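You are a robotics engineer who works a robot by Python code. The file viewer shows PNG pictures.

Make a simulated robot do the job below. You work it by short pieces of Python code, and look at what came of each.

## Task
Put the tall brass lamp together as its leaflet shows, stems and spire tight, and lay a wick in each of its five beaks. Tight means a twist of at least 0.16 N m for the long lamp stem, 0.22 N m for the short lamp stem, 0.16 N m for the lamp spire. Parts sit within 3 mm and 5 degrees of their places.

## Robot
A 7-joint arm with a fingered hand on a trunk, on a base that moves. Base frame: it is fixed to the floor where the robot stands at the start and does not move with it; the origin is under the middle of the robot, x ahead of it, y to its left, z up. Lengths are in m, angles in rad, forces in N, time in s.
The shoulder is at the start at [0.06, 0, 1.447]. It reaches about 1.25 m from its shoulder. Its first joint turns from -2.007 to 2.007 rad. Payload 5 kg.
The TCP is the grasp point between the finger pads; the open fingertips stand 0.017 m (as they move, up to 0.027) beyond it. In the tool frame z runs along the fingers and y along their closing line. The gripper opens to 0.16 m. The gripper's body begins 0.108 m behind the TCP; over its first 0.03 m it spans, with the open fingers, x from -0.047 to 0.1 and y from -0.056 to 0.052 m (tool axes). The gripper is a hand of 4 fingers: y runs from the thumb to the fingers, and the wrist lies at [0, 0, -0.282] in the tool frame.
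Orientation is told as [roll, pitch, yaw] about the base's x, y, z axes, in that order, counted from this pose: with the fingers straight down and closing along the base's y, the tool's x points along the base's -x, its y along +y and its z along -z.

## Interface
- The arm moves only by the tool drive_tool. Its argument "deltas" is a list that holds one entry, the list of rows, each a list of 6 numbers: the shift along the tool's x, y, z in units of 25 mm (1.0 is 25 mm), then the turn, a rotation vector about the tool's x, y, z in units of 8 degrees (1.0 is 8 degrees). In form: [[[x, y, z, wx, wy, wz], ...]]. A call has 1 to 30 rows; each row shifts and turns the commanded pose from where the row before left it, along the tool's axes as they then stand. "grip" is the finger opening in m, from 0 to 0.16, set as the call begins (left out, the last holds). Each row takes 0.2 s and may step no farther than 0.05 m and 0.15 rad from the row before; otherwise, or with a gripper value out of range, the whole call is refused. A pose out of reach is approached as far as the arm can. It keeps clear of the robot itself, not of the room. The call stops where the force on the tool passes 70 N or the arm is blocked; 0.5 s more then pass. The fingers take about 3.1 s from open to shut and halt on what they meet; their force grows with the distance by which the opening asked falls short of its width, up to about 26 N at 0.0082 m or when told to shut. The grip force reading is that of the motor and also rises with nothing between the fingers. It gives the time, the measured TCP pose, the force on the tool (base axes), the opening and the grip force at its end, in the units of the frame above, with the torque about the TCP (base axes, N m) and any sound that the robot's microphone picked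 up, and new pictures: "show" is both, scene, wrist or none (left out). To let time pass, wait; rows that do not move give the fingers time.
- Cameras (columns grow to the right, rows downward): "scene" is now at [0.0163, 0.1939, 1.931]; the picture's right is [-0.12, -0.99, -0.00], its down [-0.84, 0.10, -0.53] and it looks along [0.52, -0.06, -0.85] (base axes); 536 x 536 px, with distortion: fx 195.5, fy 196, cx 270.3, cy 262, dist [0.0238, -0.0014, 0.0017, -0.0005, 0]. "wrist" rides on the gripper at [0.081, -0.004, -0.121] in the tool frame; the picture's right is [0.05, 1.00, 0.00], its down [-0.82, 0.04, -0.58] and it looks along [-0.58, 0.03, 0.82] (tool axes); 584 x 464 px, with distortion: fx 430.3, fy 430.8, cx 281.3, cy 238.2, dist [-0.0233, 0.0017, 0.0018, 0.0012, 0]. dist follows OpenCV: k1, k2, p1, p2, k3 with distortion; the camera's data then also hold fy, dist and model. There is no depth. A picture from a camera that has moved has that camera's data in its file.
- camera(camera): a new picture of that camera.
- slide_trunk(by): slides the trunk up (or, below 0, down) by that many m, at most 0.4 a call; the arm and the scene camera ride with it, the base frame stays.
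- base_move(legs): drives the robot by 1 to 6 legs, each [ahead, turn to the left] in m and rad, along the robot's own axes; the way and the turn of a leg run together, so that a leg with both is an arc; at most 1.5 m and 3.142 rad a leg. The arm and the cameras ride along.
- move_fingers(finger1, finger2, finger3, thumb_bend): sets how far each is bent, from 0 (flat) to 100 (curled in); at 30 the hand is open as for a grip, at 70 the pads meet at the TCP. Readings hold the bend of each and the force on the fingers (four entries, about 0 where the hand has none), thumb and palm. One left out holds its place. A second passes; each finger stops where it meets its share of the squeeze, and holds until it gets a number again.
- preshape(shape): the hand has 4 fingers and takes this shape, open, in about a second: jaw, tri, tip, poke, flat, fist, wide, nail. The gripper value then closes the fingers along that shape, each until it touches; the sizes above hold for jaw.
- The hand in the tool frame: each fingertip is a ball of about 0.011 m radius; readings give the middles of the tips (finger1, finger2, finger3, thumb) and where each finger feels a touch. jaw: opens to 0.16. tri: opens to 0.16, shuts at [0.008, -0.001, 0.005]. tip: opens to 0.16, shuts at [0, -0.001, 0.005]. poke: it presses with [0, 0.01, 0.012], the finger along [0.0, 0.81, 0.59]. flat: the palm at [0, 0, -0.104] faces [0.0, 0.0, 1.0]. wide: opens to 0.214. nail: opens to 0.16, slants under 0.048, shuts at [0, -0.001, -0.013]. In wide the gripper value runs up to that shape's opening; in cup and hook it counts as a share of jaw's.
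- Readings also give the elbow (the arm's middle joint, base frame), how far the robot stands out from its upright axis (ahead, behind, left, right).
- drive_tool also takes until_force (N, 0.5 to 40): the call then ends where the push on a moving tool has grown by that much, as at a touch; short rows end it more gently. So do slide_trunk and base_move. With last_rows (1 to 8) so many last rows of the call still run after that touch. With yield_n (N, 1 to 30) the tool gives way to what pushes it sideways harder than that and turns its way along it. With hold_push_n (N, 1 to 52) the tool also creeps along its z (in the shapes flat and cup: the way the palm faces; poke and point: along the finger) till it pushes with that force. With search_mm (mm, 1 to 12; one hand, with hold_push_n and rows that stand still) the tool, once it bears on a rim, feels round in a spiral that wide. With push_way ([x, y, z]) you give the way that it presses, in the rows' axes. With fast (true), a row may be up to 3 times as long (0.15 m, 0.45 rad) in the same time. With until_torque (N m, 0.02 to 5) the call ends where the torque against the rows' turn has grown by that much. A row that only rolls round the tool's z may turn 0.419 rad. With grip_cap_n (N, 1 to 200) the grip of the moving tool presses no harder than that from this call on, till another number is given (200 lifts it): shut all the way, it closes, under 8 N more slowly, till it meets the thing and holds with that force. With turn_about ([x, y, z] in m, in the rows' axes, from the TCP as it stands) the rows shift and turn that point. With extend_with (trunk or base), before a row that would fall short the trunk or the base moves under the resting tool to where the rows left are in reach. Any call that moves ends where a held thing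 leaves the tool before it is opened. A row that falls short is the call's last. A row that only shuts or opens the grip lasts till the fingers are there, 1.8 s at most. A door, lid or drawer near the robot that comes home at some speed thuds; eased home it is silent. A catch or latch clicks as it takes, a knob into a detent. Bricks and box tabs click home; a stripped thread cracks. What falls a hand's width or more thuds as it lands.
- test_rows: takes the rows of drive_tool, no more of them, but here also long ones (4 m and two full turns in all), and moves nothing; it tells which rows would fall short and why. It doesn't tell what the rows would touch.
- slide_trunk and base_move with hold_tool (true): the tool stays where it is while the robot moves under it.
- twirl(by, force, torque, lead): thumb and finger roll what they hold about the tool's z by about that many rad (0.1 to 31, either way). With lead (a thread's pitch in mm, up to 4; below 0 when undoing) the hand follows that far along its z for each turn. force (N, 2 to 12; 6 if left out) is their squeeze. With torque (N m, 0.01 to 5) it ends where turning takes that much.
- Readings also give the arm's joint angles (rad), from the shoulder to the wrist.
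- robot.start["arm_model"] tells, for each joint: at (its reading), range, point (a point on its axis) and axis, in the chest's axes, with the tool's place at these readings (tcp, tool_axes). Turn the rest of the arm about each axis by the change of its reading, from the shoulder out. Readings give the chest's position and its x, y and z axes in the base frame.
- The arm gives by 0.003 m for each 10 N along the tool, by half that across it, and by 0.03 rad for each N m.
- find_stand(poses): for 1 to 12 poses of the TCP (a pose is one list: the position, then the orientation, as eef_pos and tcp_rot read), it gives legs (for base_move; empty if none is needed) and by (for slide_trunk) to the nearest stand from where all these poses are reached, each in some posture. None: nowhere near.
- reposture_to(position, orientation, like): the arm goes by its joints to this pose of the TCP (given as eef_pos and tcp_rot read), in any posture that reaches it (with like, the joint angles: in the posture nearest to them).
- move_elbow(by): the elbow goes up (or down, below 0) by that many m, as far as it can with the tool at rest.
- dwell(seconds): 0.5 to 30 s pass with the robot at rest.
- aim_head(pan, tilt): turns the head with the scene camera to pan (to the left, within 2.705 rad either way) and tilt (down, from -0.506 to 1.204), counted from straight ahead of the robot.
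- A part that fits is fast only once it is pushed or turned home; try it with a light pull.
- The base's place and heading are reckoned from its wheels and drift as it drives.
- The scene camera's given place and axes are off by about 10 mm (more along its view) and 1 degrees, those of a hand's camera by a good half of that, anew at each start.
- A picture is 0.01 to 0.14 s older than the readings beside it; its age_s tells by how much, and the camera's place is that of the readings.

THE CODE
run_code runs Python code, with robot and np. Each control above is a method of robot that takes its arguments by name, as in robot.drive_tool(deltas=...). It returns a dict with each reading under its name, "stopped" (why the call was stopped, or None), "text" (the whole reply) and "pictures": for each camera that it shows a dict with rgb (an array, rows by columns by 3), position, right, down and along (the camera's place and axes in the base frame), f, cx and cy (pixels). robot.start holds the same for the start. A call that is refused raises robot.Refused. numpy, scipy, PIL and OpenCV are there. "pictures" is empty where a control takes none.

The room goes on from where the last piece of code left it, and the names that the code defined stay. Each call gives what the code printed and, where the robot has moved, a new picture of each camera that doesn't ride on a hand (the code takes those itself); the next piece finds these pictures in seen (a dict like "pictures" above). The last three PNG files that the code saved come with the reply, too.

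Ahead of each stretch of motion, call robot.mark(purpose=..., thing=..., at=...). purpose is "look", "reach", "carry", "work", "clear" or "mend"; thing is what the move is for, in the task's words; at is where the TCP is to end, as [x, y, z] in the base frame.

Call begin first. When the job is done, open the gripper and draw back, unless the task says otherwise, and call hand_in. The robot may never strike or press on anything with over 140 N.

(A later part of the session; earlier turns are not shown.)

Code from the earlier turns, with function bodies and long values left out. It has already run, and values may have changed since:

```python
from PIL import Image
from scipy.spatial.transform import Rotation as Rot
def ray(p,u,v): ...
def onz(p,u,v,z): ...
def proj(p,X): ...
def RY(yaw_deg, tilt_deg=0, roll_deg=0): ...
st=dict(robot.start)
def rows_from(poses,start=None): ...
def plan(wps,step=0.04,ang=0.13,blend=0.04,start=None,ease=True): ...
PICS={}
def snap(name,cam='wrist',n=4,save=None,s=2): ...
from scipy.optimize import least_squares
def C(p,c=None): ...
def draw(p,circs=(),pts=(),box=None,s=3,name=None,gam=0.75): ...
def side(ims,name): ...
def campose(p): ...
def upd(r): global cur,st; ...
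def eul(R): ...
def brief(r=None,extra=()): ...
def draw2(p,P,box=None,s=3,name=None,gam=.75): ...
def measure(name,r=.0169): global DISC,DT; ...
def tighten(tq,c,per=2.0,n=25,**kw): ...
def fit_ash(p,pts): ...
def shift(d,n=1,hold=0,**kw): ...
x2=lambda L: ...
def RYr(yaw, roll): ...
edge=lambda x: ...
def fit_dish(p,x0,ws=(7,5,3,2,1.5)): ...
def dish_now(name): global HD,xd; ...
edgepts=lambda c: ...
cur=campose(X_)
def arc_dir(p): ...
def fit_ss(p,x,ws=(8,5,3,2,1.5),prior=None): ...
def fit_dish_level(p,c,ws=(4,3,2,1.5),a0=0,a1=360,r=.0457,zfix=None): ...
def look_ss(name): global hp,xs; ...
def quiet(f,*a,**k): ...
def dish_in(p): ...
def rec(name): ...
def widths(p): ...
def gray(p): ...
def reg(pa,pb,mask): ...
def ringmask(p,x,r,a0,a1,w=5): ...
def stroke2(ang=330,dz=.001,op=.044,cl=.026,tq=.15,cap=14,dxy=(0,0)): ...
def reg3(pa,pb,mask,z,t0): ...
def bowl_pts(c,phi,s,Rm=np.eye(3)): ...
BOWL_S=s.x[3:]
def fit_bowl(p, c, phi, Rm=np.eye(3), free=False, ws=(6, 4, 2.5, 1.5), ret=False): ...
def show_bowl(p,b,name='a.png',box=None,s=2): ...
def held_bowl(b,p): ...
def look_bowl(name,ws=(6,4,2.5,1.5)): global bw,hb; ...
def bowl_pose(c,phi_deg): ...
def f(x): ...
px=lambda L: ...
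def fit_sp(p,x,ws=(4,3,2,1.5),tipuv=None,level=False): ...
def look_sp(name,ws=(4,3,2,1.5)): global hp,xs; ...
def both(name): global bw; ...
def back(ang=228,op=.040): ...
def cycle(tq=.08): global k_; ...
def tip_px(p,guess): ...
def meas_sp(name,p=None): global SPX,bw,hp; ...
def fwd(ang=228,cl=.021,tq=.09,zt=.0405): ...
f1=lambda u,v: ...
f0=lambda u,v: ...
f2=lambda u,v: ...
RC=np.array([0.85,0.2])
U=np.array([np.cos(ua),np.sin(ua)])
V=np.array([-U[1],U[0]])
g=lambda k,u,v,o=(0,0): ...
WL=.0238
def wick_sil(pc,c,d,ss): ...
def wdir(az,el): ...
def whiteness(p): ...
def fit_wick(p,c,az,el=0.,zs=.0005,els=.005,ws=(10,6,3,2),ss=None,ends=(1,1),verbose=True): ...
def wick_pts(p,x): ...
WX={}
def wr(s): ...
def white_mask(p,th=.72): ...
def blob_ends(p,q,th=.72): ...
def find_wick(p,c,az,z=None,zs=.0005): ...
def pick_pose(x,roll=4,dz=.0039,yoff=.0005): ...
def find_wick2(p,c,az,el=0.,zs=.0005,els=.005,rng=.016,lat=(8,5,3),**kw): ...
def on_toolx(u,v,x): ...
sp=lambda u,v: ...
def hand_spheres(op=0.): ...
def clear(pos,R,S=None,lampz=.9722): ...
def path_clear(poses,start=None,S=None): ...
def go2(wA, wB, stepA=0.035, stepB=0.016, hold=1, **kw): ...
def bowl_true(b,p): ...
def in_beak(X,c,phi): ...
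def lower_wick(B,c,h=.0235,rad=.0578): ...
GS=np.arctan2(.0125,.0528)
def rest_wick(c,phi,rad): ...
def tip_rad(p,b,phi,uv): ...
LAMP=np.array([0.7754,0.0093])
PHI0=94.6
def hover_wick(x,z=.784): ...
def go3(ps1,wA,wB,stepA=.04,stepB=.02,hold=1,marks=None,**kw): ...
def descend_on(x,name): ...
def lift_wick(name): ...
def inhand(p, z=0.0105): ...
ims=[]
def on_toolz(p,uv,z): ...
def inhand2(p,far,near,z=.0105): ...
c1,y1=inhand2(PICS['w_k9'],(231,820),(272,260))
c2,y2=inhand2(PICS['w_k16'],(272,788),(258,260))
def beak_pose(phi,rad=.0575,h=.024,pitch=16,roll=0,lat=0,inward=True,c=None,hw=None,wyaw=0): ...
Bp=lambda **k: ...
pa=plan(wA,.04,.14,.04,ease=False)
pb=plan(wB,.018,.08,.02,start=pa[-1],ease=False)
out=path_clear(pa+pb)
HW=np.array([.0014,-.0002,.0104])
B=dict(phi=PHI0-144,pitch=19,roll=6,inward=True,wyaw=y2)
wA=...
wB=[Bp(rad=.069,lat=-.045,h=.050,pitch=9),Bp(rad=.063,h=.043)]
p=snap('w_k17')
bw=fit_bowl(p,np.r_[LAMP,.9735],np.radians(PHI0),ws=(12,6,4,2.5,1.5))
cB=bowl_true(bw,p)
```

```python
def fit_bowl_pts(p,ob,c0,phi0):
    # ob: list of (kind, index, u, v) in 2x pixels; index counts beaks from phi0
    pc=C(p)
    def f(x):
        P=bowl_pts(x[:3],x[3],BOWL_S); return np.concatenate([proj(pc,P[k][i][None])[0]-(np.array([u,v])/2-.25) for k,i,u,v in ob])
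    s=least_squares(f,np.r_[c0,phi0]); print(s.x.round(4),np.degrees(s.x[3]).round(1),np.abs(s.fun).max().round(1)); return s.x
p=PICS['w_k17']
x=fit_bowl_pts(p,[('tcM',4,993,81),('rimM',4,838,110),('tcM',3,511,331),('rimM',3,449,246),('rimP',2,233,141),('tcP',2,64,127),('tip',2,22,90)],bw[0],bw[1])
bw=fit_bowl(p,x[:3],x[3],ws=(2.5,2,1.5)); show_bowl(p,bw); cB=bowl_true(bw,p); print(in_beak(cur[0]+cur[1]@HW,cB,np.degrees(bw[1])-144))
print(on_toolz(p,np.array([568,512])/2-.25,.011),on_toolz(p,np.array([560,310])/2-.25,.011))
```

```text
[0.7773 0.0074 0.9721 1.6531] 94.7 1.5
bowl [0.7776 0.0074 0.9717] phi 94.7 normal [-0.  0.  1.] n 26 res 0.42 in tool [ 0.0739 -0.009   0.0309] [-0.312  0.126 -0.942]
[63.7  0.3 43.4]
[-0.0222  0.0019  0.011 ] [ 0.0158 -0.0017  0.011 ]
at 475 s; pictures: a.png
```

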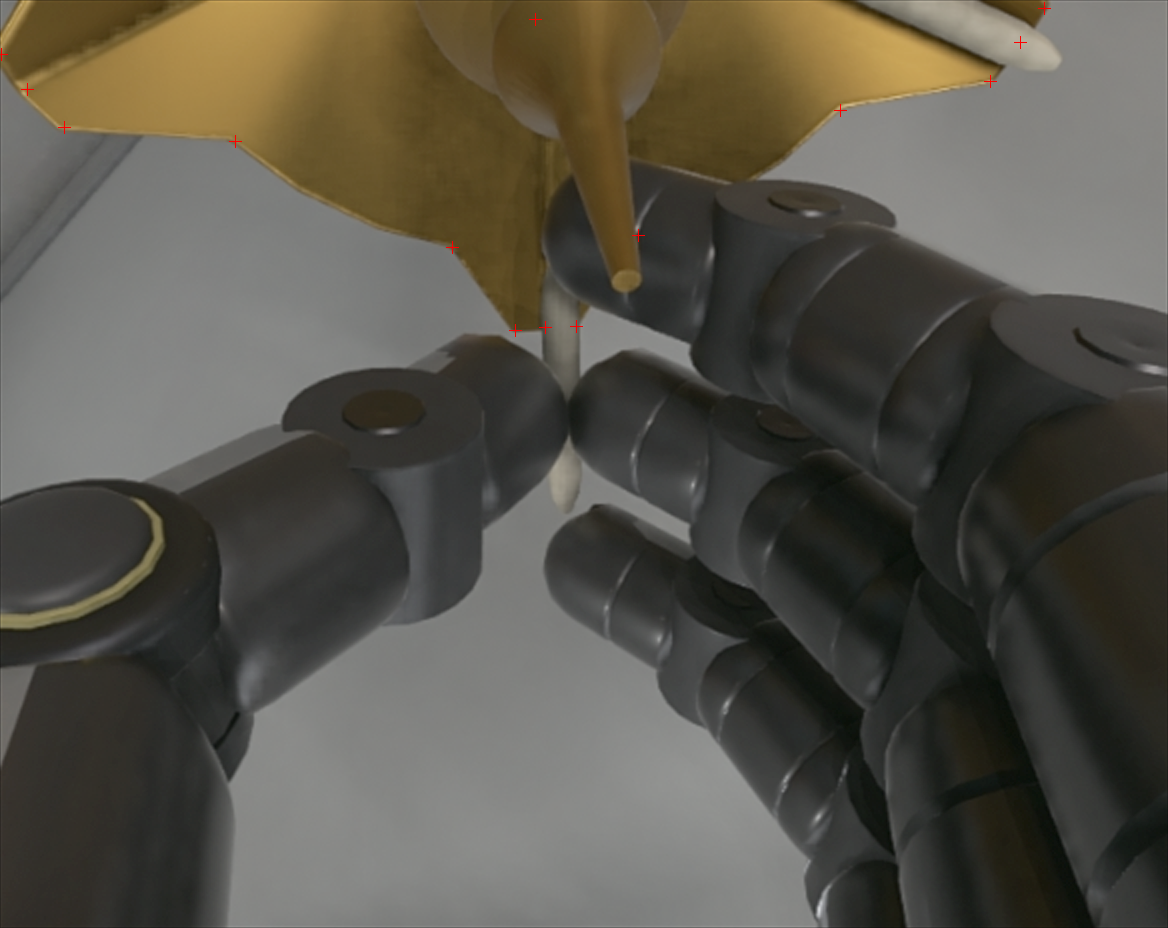

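```python
HW=np.array([.0022,-.0003,.0113]); B['phi']=np.degrees(bw[1])-144; B['wyaw']=-5.3
r=lower_wick(B,cB,h=.0225,rad=.0578)
p=snap('w_k18'); bw=fit_bowl(p,bw[0],bw[1],ws=(8,4,2.5,1.5)); show_bowl(p,bw); cB=bowl_true(bw,p); print(in_beak(cur[0]+cur[1]@HW,cB,np.degrees(bw[1])-144))
```

```text
pose [ 0.8127 -0.0347  1.012 ] [  7.72 -18.27 -54.44] | stopped stopped in row 8: the force on the tool changed by as much as was asked; the commanded pose now lies on the row's line, as far along as the tool got | time_s 476.7 | eef_pos [0.8114, -0.0338, 1.0108] | ft_force [0.9, -0.1, 0.4] | ft_torque [0.01, 0.02, -0.03] | width 0.0001 | finger_force 3.8 | finger forces [0.2, 2.3, 0.0, 0.0, 3.6, 0.0] | touch [None, [-0.0016, 0.002, 0.0111], None, [0.0032, -0.0056, 0.013]] | q7 1.459 []
bowl [0.7773 0.008  0.9742] phi 94.9 normal [-0. -0.  1.] n 34 res 0.28 in tool [ 0.0644 -0.0064  0.0178] [-0.314  0.127 -0.941]
[58.3 -0.3 26.8]
at 477 s; pictures: scene, a.png
```

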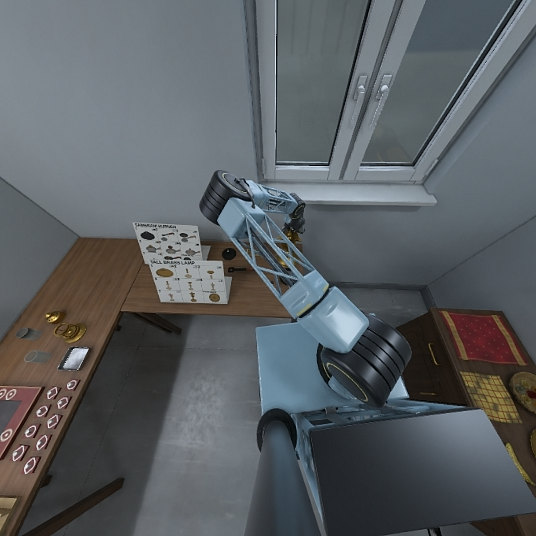

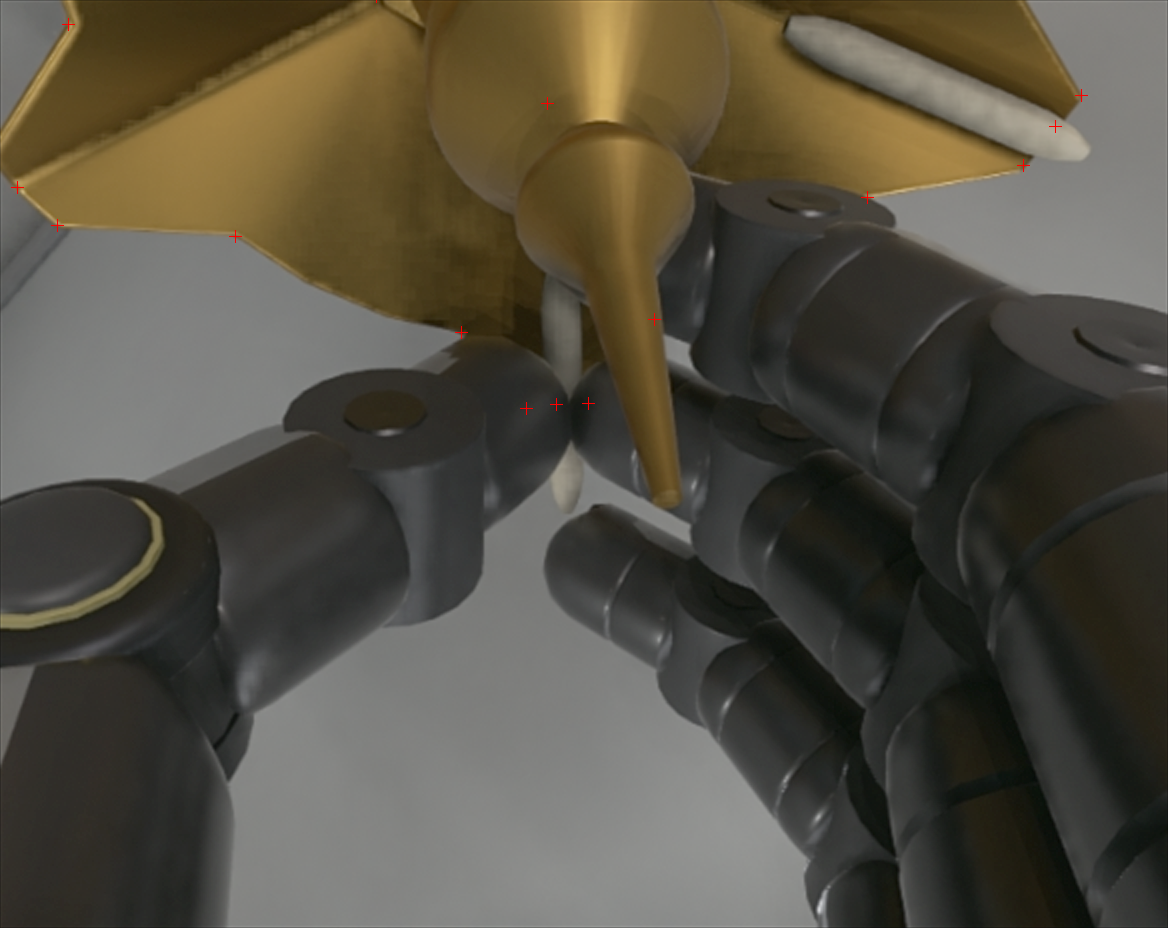

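```python
def release_wick(name):
    up=list(cur[1].T@np.array([0,0,.001])/.025)+[0,0,0]
    r=upd(robot.drive_tool(deltas=[[[0.]*6,up,up]],grip=.011)); brief(extra=('finger forces',)); return snap(name,save='a.png')
robot.mark(purpose='clear',thing='wick',at=[float(v) for v in Bp(rad=.064,h=.046)[0]])
p=release_wick('w_k19')
bw=fit_bowl(p,bw[0],bw[1],ws=(10,6,4,2.5,1.5)); ph=np.degrees(bw[1])
def show_rest(p,bw,name='b.png',box=None,s=2):
    ph=np.degrees(bw[1]); P=[wick_pts(p,np.r_[rest_wick(bw[0],ph+72*k,.0578)[0],np.radians(ph+72*k),GS]) for k in range(5)]
    return draw2(p,np.vstack(P),box,s,name,gam=.6)
t=show_rest(p,bw,'a.png')
```

```text
pose [ 0.8112 -0.0342  1.0128] [  7.5  -18.08 -54.36] | stopped None | time_s 479.0 | eef_pos [0.8106, -0.0346, 1.0114] | ft_force [1.0, 0.7, -0.6] | ft_torque [0.0, 0.0, -0.04] | width 0.012 | finger_force 0.1 | finger forces [0.0, 0.0, 0.1, 0.1, 0.0, 0.1] | q7 1.461 []
bowl [0.7761 0.0082 0.9742] phi 94.5 normal [-0. -0.  1.] n 39 res 0.37 in tool [ 0.0642 -0.0064  0.019 ] [-0.31   0.124 -0.943]
at 479 s; pictures: scene, a.png
```

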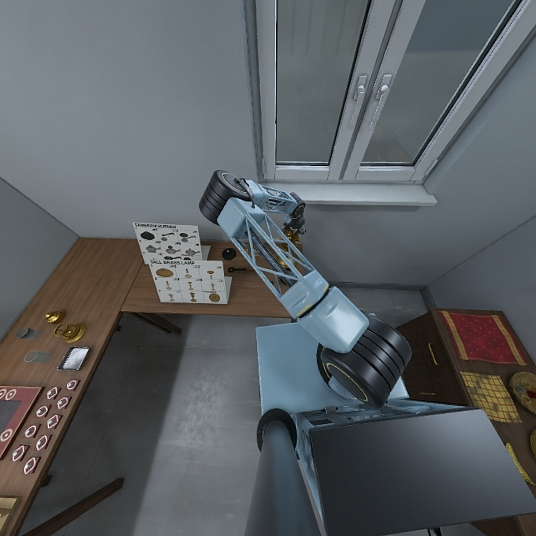

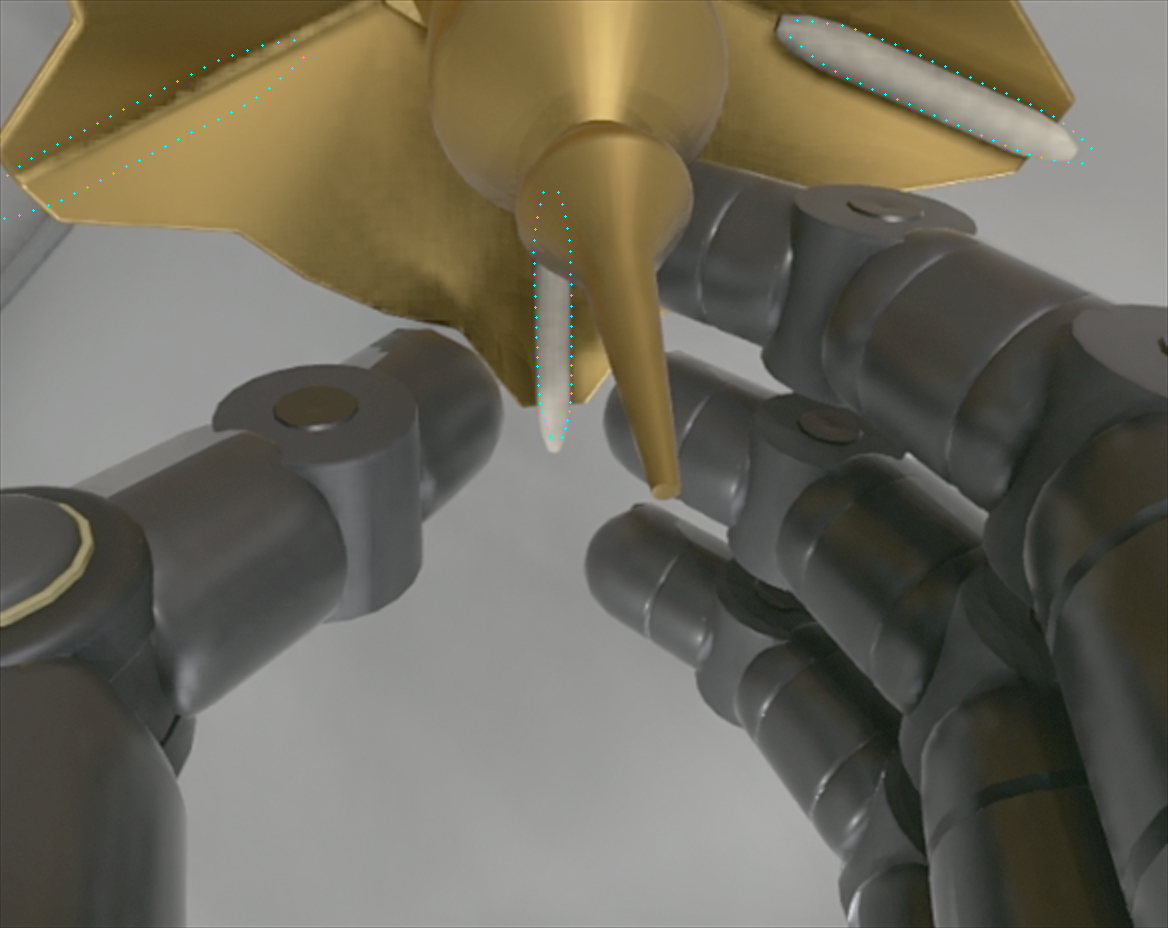

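```python
def wick_in_bowl(p,b,k,rad0=.058,ends=(1,1),ss=None):
    ph=np.degrees(b[1])+72*k; c,az,el=rest_wick(b[0],ph,rad0)
    x=fit_wick(p,c,az,el,zs=.0003,els=.003,ws=(7,4,2.5,2),ends=ends,ss=ss,verbose=False)
    v=in_beak(x[:3],b[0],ph); print('beak',round(ph%360),'rad,lat,h',v,'yaw',round(np.degrees(x[3]-az),1)); return x
ims=[]
for k in ('w_k18','w_k19'):
    p=PICS[k]; b=quiet(fit_bowl,p,bw[0],bw[1],ws=(10,6,4,2.5,1.5)); x=wick_in_bowl(p,b,-1); P=bowl_pts(b[0],b[1],BOWL_S)
    ims.append(draw2(p,np.vstack([wick_pts(p,x)]+list(P.values())),(370,0,570,110),4,gam=.6))
x=wick_in_bowl(p,b,-2,.060,ends=(0,1),ss=np.linspace(0,.021,15))
Image.fromarray(np.vstack(ims)).save('a.png')
```

```text
beak 23 rad,lat,h [56.8 -0.3 11.8] yaw -0.2
beak 23 rad,lat,h [55.6 -0.2 11.8] yaw -0.2
beak 311 rad,lat,h [61.7 -0.2 12.2] yaw -0.7
at 479 s; pictures: a.png
```

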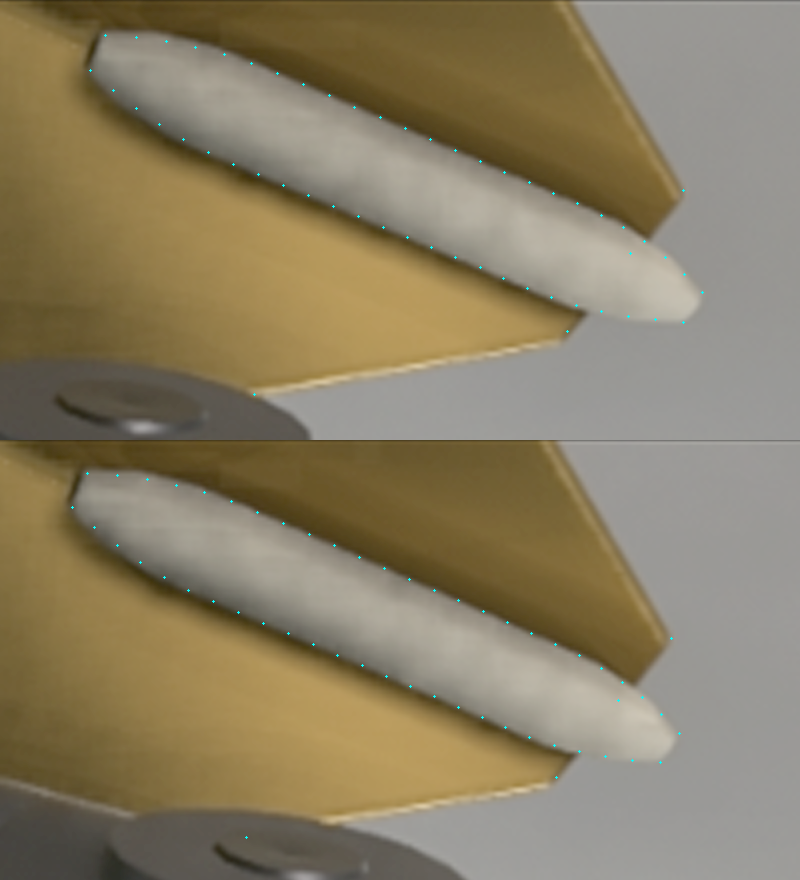

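```python
def tip_vs_corners(p,tipuv,cP,cM,b,k):
    # local measure: fit the beak's two tip corners, then the wick's tip along the groove
    pc=C(p); ph=b[1]+k*2*np.pi/5
    def f(x):
        P=bowl_pts(b[0]+[x[0],x[1],0],ph,BOWL_S); return np.r_[proj(pc,P['tcP'][:1])[0]-cP,proj(pc,P['tcM'][:1])[0]-cM]
    s=least_squares(f,[0,0],x_scale=.001); return tip_rad(p,(b[0]+[s.x[0],s.x[1],0],),np.degrees(ph),np.array(tipuv))
ims=[]
for k in ('w_k17','w_k18','w_k19'):
    p=PICS[k]; b=quiet(fit_bowl,p,[0.7776,0.0074,0.9717] if k=='w_k17' else bw[0],bw[1],ws=(2.5,2,1.5) if k=='w_k17' else (10,6,4,2.5,1.5)); P=bowl_pts(b[0],b[1],BOWL_S); q=proj(C(p),P['tip'][4:5])[0].round()
    print(k,q); ims.append(draw(p,box=(q[0]-30,q[1]-25,q[0]+30,q[1]+30),s=8,gam=.6)); x=wick_in_bowl(p,b,-1,.057,ends=(0,1),ss=np.linspace(.005,.021,12))
side(ims,'a.png')
```

```text
w_k17 [510.  21.]
beak 23 rad,lat,h [58.1  0.2 11.5] yaw 0.1
w_k18 [527.  63.]
beak 23 rad,lat,h [57.4 -0.5 11.5] yaw -0.3
w_k19 [524.  65.]
beak 23 rad,lat,h [56.  -0.3 11.5] yaw 0.0
at 479 s; pictures: a.png
```

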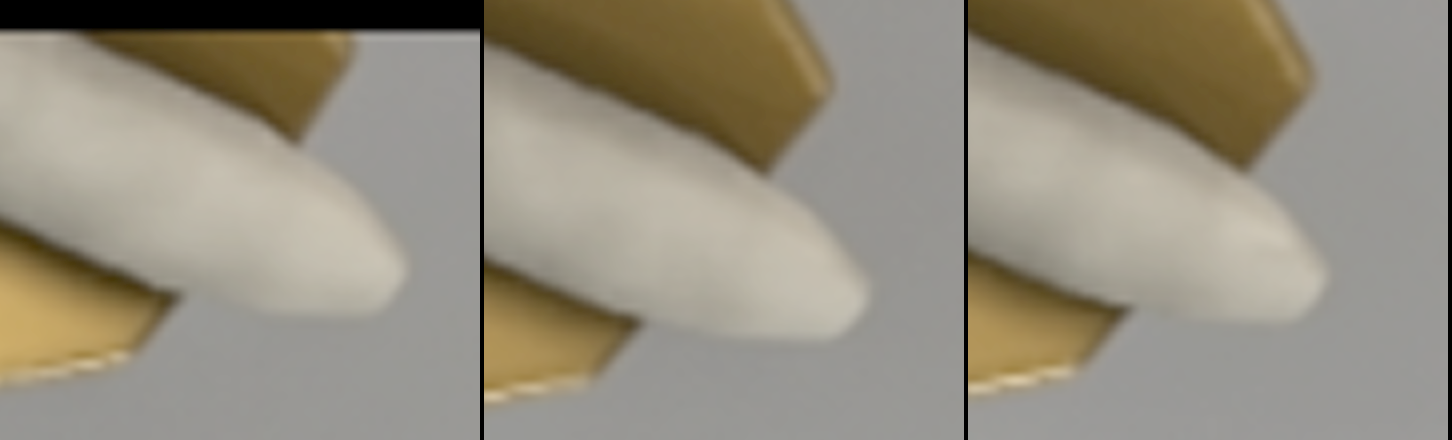

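```python
hv=hover_wick(WX[4])
robot.mark(purpose='reach',thing='wick',at=[float(v) for v in hv[0]])
ps1=plan([Bp(rad=.064,h=.046)],step=.008,ease=False)
wA=[Bp(rad=.069,lat=-.045,h=.050,pitch=9),Bp(rad=.073,lat=-.085,h=.054,pitch=4),([0.69,-0.065,1.04],RY(-52)),([0.66,0.06,1.045],RY(-40)),([0.715,0.2,0.95],RY(-22)),([0.80,0.26,0.802],RYr(-8,3))]
r=go3(ps1,wA,[hv])
p=snap('w_k20'); x=find_wick2(p,WX[4][:3],WX[4][3]); draw2(p,wick_pts(p,x),None,2,'a.png',gam=.6)
print(hv[0],cur[0])
```

```text
min clearance mm: sill, wall, spire, bowl, dish [12. 40.  8. -2. 84.] at [ 2 24  0  0  0] of 25
pose [0.8629 0.2523 0.7852] [  3.87  -0.16 -10.04] | stopped None | time_s 484.4 | eef_pos [0.8619, 0.2533, 0.7851] | ft_force [-0.8, 0.7, -0.2] | ft_torque [-0.03, 0.0, -0.04] | width 0.0105 | finger_force 0.0 | finger forces [0.1, 0.0, 0.1, 0.0, 0.0, 0.0] | q7 1.548 []
ends 42.0 36.0 shift 0.003 -0.001 | wick [0.8643 0.2547 0.7563] az -8.9 el 0.0 n 61 res 0.1 tool [-0.0009  0.0006  0.029 ] [-1.     0.02   0.004] rack uv (np.float64(5.4), np.float64(56.2))
[0.8594 0.2558 0.784 ] [0.8629 0.2523 0.7852]
at 484 s; pictures: scene, a.png
```

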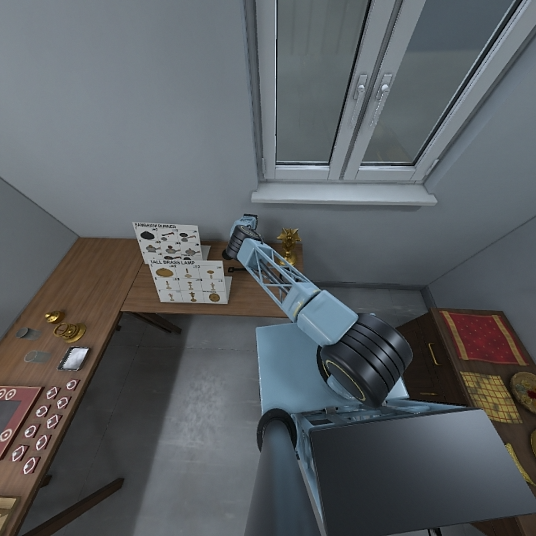

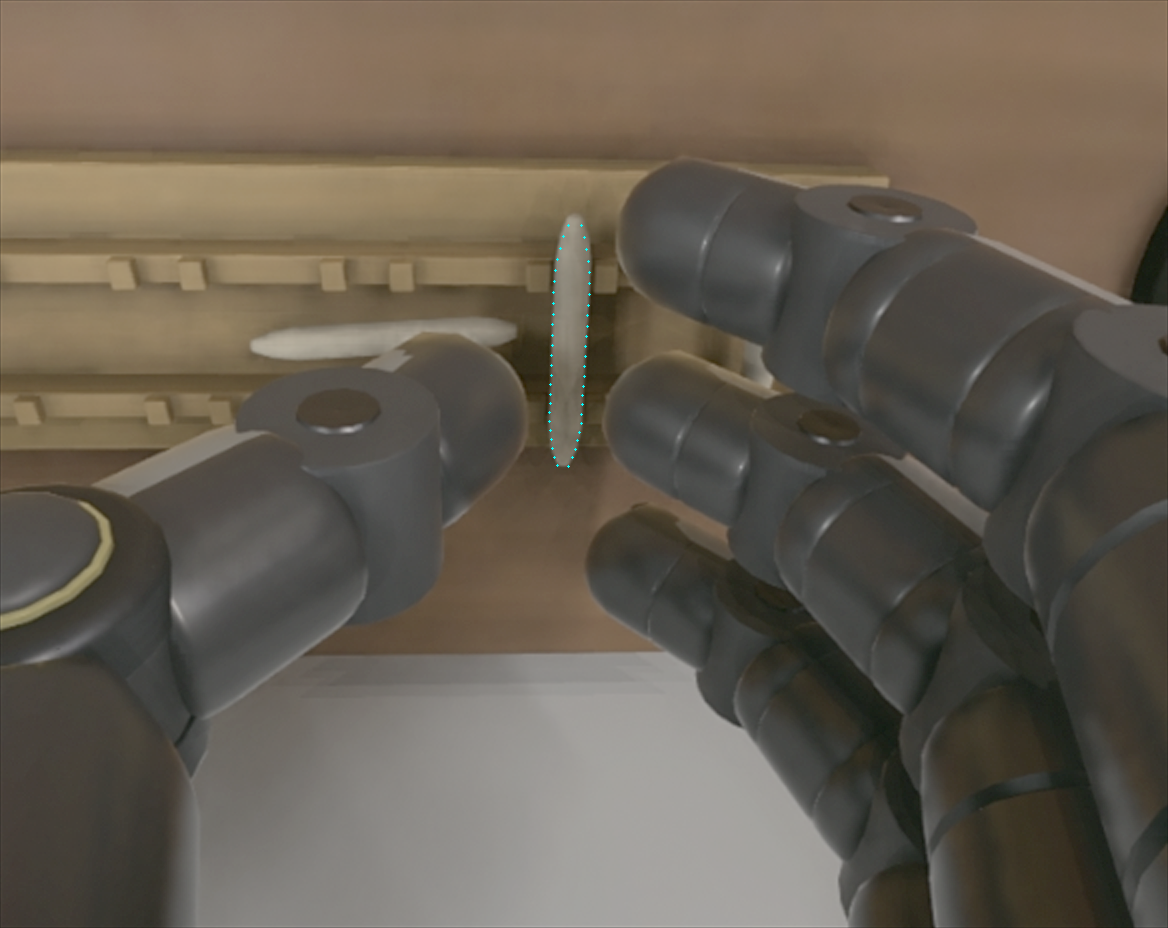

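```python
WX[4]=x.copy()
x=descend_on(x,'w_k21')
```

```text
pose [0.8634 0.2554 0.7762] [ 3.96 -0.36 -9.22] | stopped stopped in row 4: the force on the tool changed by as much as was asked; the commanded pose now lies on the row's line, as far along as the tool got | time_s 485.8 | eef_pos [0.8624, 0.2548, 0.7767] | ft_force [-0.6, 0.1, 2.0] | ft_torque [-0.06, 0.01, -0.02] | width 0.0108 | finger_force 0.0 | finger forces [0.1, 0.0, 0.0, 0.1, 1.4, 0.0] | touch [None, None, None, [-0.0072, -0.0212, 0.019]] | q7 1.555 []
ends 51.0 36.0 shift -0.0018 0.001 | wick [0.8628 0.2556 0.7563] az -8.9 el 0.0 n 61 res 0.1 tool [ 0.0007 -0.0013  0.0198] [-1.     0.006  0.007] rack uv (np.float64(3.8), np.float64(57.0))
at 486 s; pictures: scene, a.png
```

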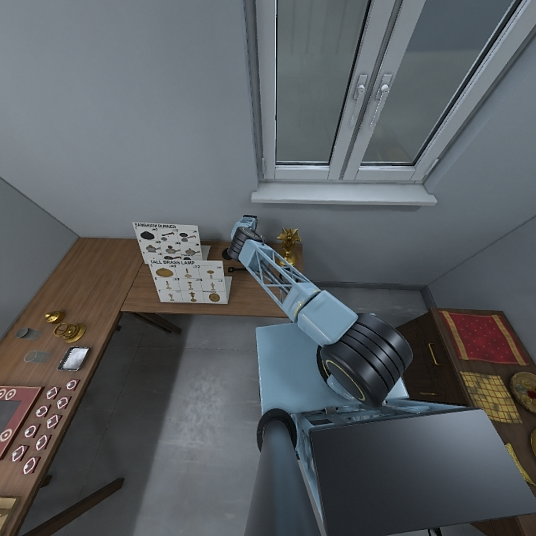

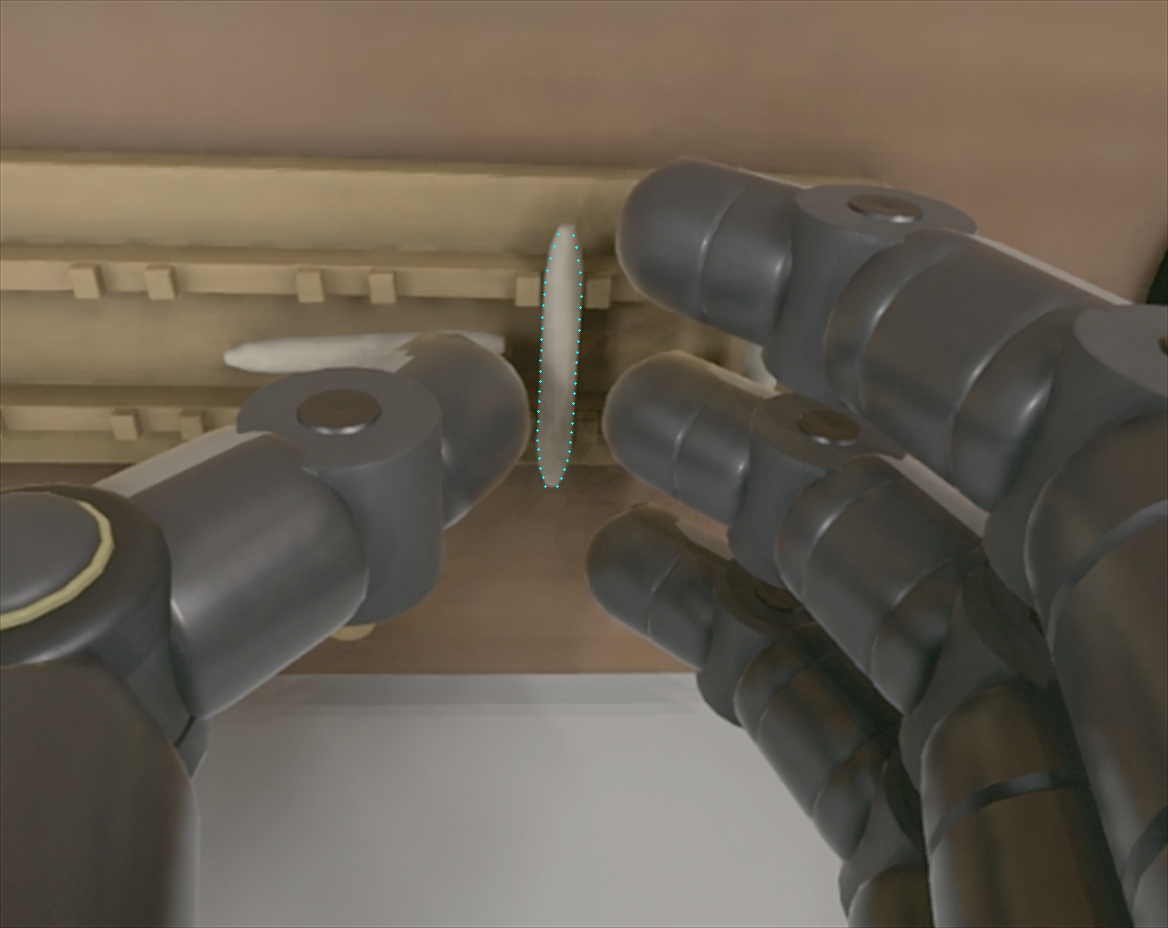

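```python
print(st['text'])
p=PICS['w_k21']; tp,R=campose(p); T=tp+R@np.array(st['touch'][3]); print(T,(T[:2]-RC)@U,(T[:2]-RC)@V)
a=draw(PICS['w_k20'],pts=[T],box=(100,110,340,250),s=5,gam=.6); b=draw(p,pts=[T],box=(100,110,340,250),s=5,gam=.6)
Image.fromarray(np.vstack([a,b])).save('a.png')
r=robot.camera(camera='wrist'); print(r['text'][:600])
```

```text
time_s: 485.8
eef_pos: [0.8624, 0.2548, 0.7767]
tcp_rot: [0.068, -0.005, -0.163]
ft_force: [-0.6, 0.1, 2.0]
ft_torque: [-0.06, 0.01, -0.02]
width: 0.0108
finger_force: 0.0
shape: jaw
bend: [67.0, 67.0, 68.0, 67.0]
finger forces: [0.1, 0.0, 0.0, 0.1, 1.4, 0.0]
fingertips: [[0.0303, 0.0157, 0.0063], [-0.0002, 0.0159, 0.0067], [-0.03, 0.0164, 0.006], [0.0001, -0.0182, 0.004]]
touch: [-, -, -, [-0.0072, -0.0212, 0.019]]
joint angles: [-0.592, 1.754, -0.812, 0.799, -1.932, -0.906, 1.555]
elbow: [0.482, 0.2428, 1.3244]
joints allow a turn about the tool's z of: [1.396, -4.712]
trunk travel left (down, up): [-0.8, 0.19]
robot x, y, heading: [-0.0014, 0.0033, -0.001]
stands out: [0.918, 0.31, 0.35, 0.35]
chest position: [0.0005, -0.0002, 1.4442]
chest axes: [[1.0, 0.0, 0.0], [0.0, 1.0, -0.0001], [0.0, 0.0001, 1.0]]
head pan, tilt: [-0.12, 1.014]
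stopped in row 4: the force on the tool changed by as much as was asked; the commanded pose now lies on the row's line, as far along as the tool got
[0.8674 0.2347 0.7558] 0.011666341457937312 0.0370028726282486
taken
at 486 s; pictures: a.png
```

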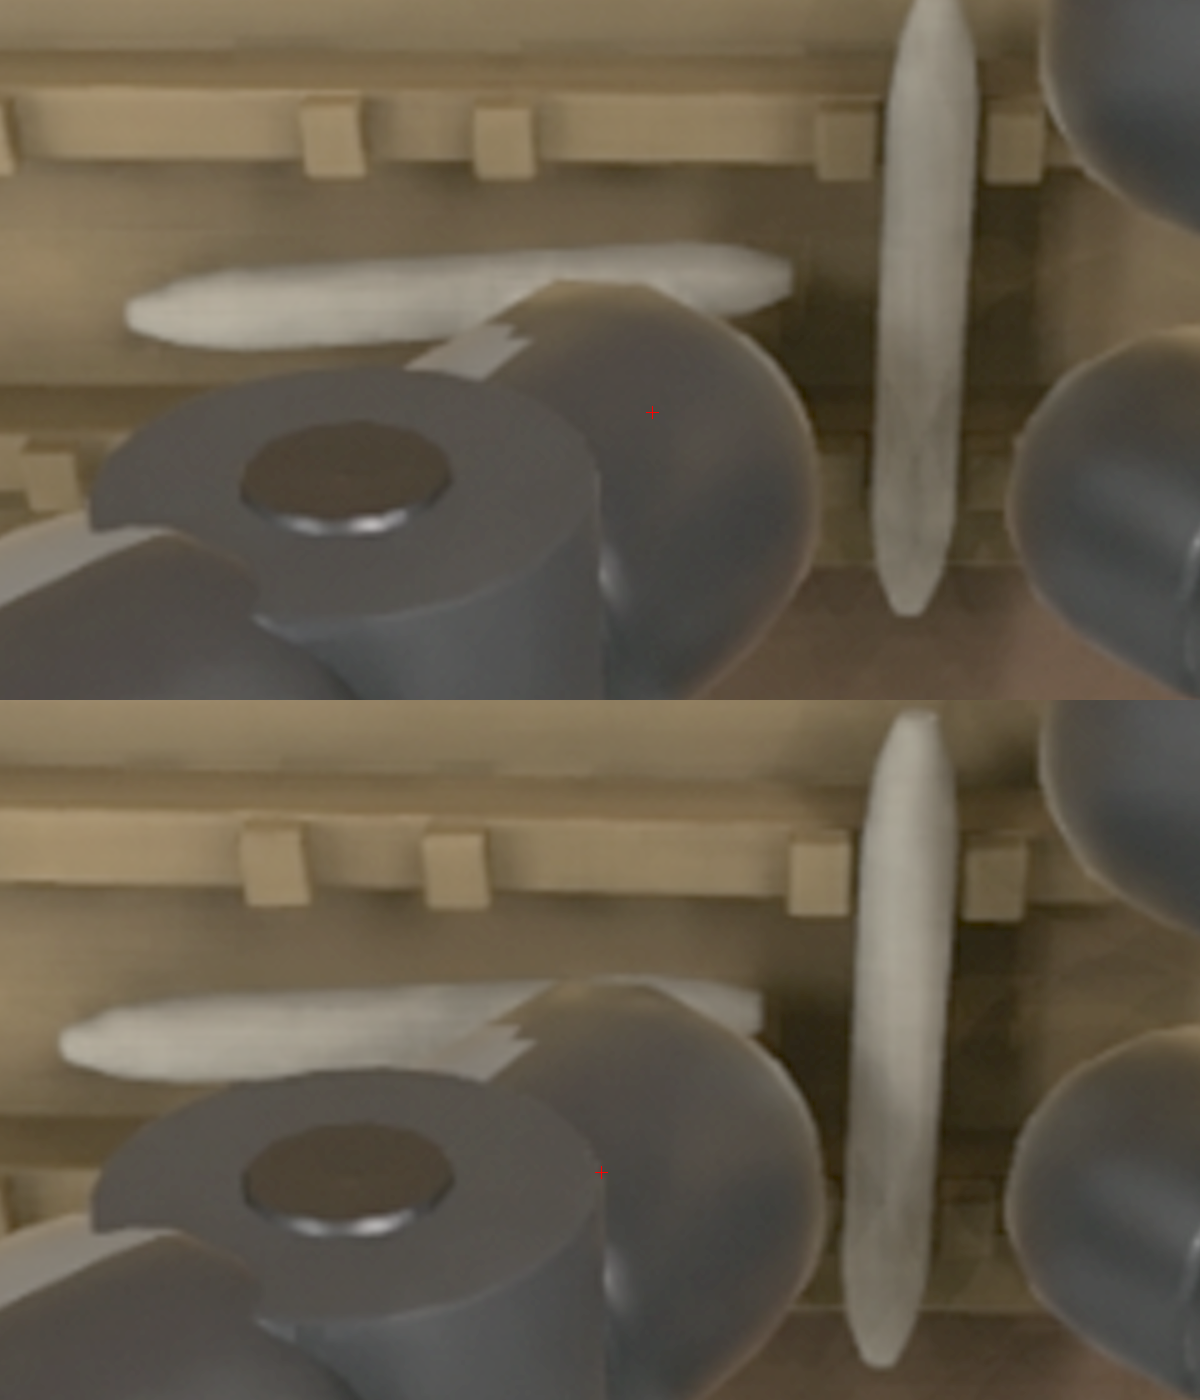

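```python
cv=lambda q:(np.array(q)+.5)/5-.5+[100,110]
ruv=lambda X:np.array([(X[:2]-RC)@U,(X[:2]-RC)@V,X[2]-.7405])*1000
for nm,A,Bq in (('w_k20',(125,315),(793,272)),('w_k21',(60,345),(762,312))):
    p=C(PICS[nm])
    for z in (.748,.752,.756,.76):
        a,b=onz(p,*cv(A),z),onz(p,*cv(Bq),z); print(nm,z,ruv(a).round(1),ruv(b).round(1),round(np.linalg.norm(a-b)*1000,1))
for k in PICS:
    if k.startswith('w_k'): print(k,PICS[k]['tcp'][0],eul(PICS[k]['tcp'][1]).round(1))
print(WL)
ims=[draw(PICS[k],s=1,gam=.6) for k in ('w_k0','w_k1','w_k2','w_k9','w_k10','w_k14')]
Image.fromarray(np.vstack([np.hstack(ims[:3]),np.hstack(ims[3:])])).save('a.png')
```

```text
w_k20 0.748 [ 8.1 -1.8  7.5] [ 4.1 47.3  7.5] 49.3
w_k20 0.752 [ 6.1 -0.6 11.5] [ 2.2 47.2 11.5] 47.9
w_k20 0.756 [ 4.1  0.6 15.5] [ 0.3 47.  15.5] 46.6
w_k20 0.76 [ 2.1  1.9 19.5] [-1.6 46.9 19.5] 45.2
w_k21 0.748 [ 6.8 -0.6  7.5] [ 3.1 48.   7.5] 48.8
w_k21 0.752 [ 4.7  0.7 11.5] [ 1.1 48.  11.5] 47.4
w_k21 0.756 [ 2.6  2.1 15.5] [-0.9 47.9 15.5] 46.0
w_k21 0.76 [ 0.5  3.4 19.5] [-2.9 47.8 19.5] 44.5
w_k0 [0.8486 0.1751 0.7899] [ 2.8 -0.3 84. ]
w_k1 [0.848  0.1737 0.7623] [ 2.9 -0.2 84. ]
w_k2 [0.8482 0.1737 0.7626] [ 2.9 -0.2 84. ]
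w_k3 [0.8673 0.2886 0.7722] [ 3.1  0.1 80.9]
w_k4 [0.8666 0.2906 0.7622] [ 3.2 -0.  80.8]
w_k5 [0.8435 0.1577 0.7855] [ 0.1 -0.  -9.8]
w_k6 [0.8299 0.1575 0.7745] [  3.5   0.1 -10. ]
w_k7 [0.8434 0.153  0.7683] [  3.4   0.  -10. ]
w_k8 [0.8437 0.1549 0.7669] [ 3.4  0.  -9.9]
w_k9 [0.8441 0.1541 0.7882] [  3.4   0.  -10. ]
w_k10 [0.8289 0.033  1.028 ] [ -5.8 -19.1  21.8]
w_k11 [0.8254 0.0318 1.0091] [ -5.8 -19.2  22.9]
w_k12 [0.8259 0.0297 1.0111] [ -5.9 -19.1  22.8]
w_k13 [0.8474 0.1892 0.781 ] [ 3.8  0.1 -9.7]
w_k14 [0.8496 0.1889 0.7705] [ 3.9  0.1 -9.7]
w_k15 [0.8492 0.1866 0.7686] [ 7.5 -0.3 -9.8]
w_k16 [0.8493 0.187  0.7888] [ 7.4 -0.3 -9.7]
w_k17 [ 0.8167 -0.0387  1.025 ] [  7.6 -18.2 -54.4]
w_k18 [ 0.8127 -0.0347  1.012 ] [  7.7 -18.3 -54.4]
w_k19 [ 0.8112 -0.0342  1.0128] [  7.5 -18.1 -54.4]
w_k20 [0.8629 0.2523 0.7852] [  3.9  -0.2 -10. ]
w_k21 [0.8634 0.2554 0.7762] [ 4.  -0.4 -9.2]
0.0238
at 486 s; pictures: a.png
```

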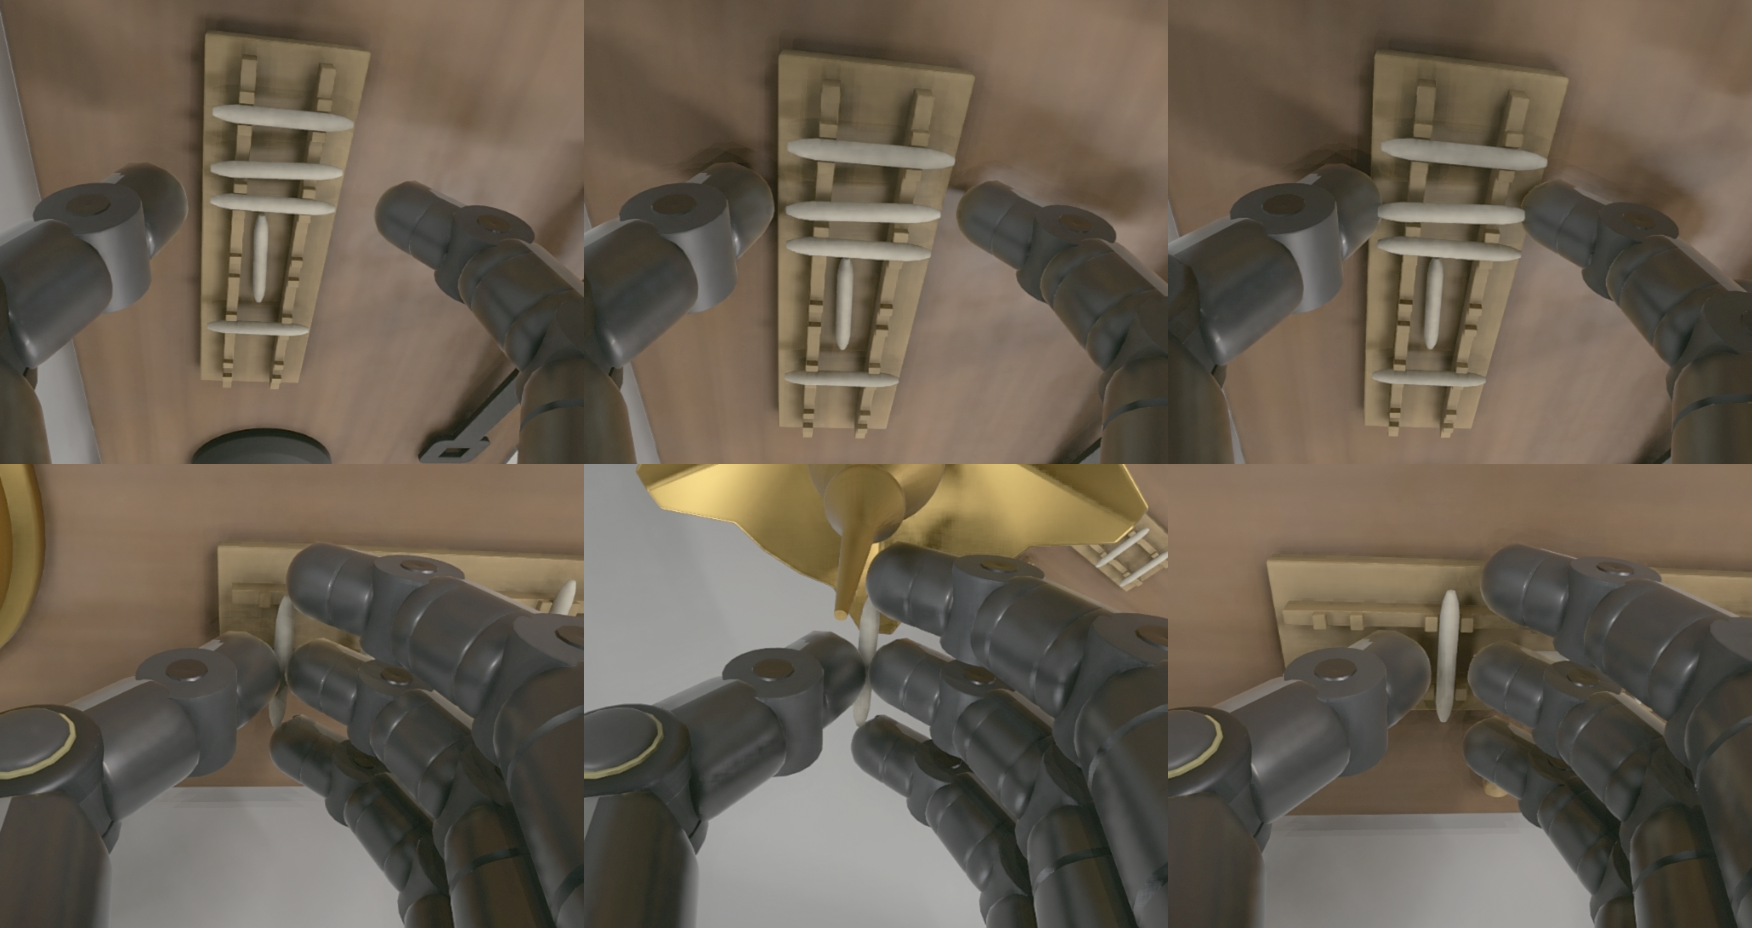

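```python
for i in range(2):
    r=robot.dwell(seconds=.5); print(r['eef_pos'],r.get('mean force'),r['ft_force'],r['finger forces'],r['touch'])
upd(r); p=snap('w_k22',save='a.png')
```

```text
[0.8636, 0.2567, 0.7754] [-0.09, -0.43, 1.13] [-0.1, 0.5, 0.9] [0.1, 0.0, 0.1, 0.1, 0.8, 0.1] [None, None, None, [-0.007, -0.0213, 0.0181]]
[0.8636, 0.2567, 0.7754] [0.25, -0.23, 1.39] [-0.1, -0.1, 0.9] [0.1, 0.0, 0.0, 0.0, 0.9, 0.0] [None, None, None, [-0.0071, -0.0208, 0.0201]]
at 487 s; pictures: scene, a.png
```

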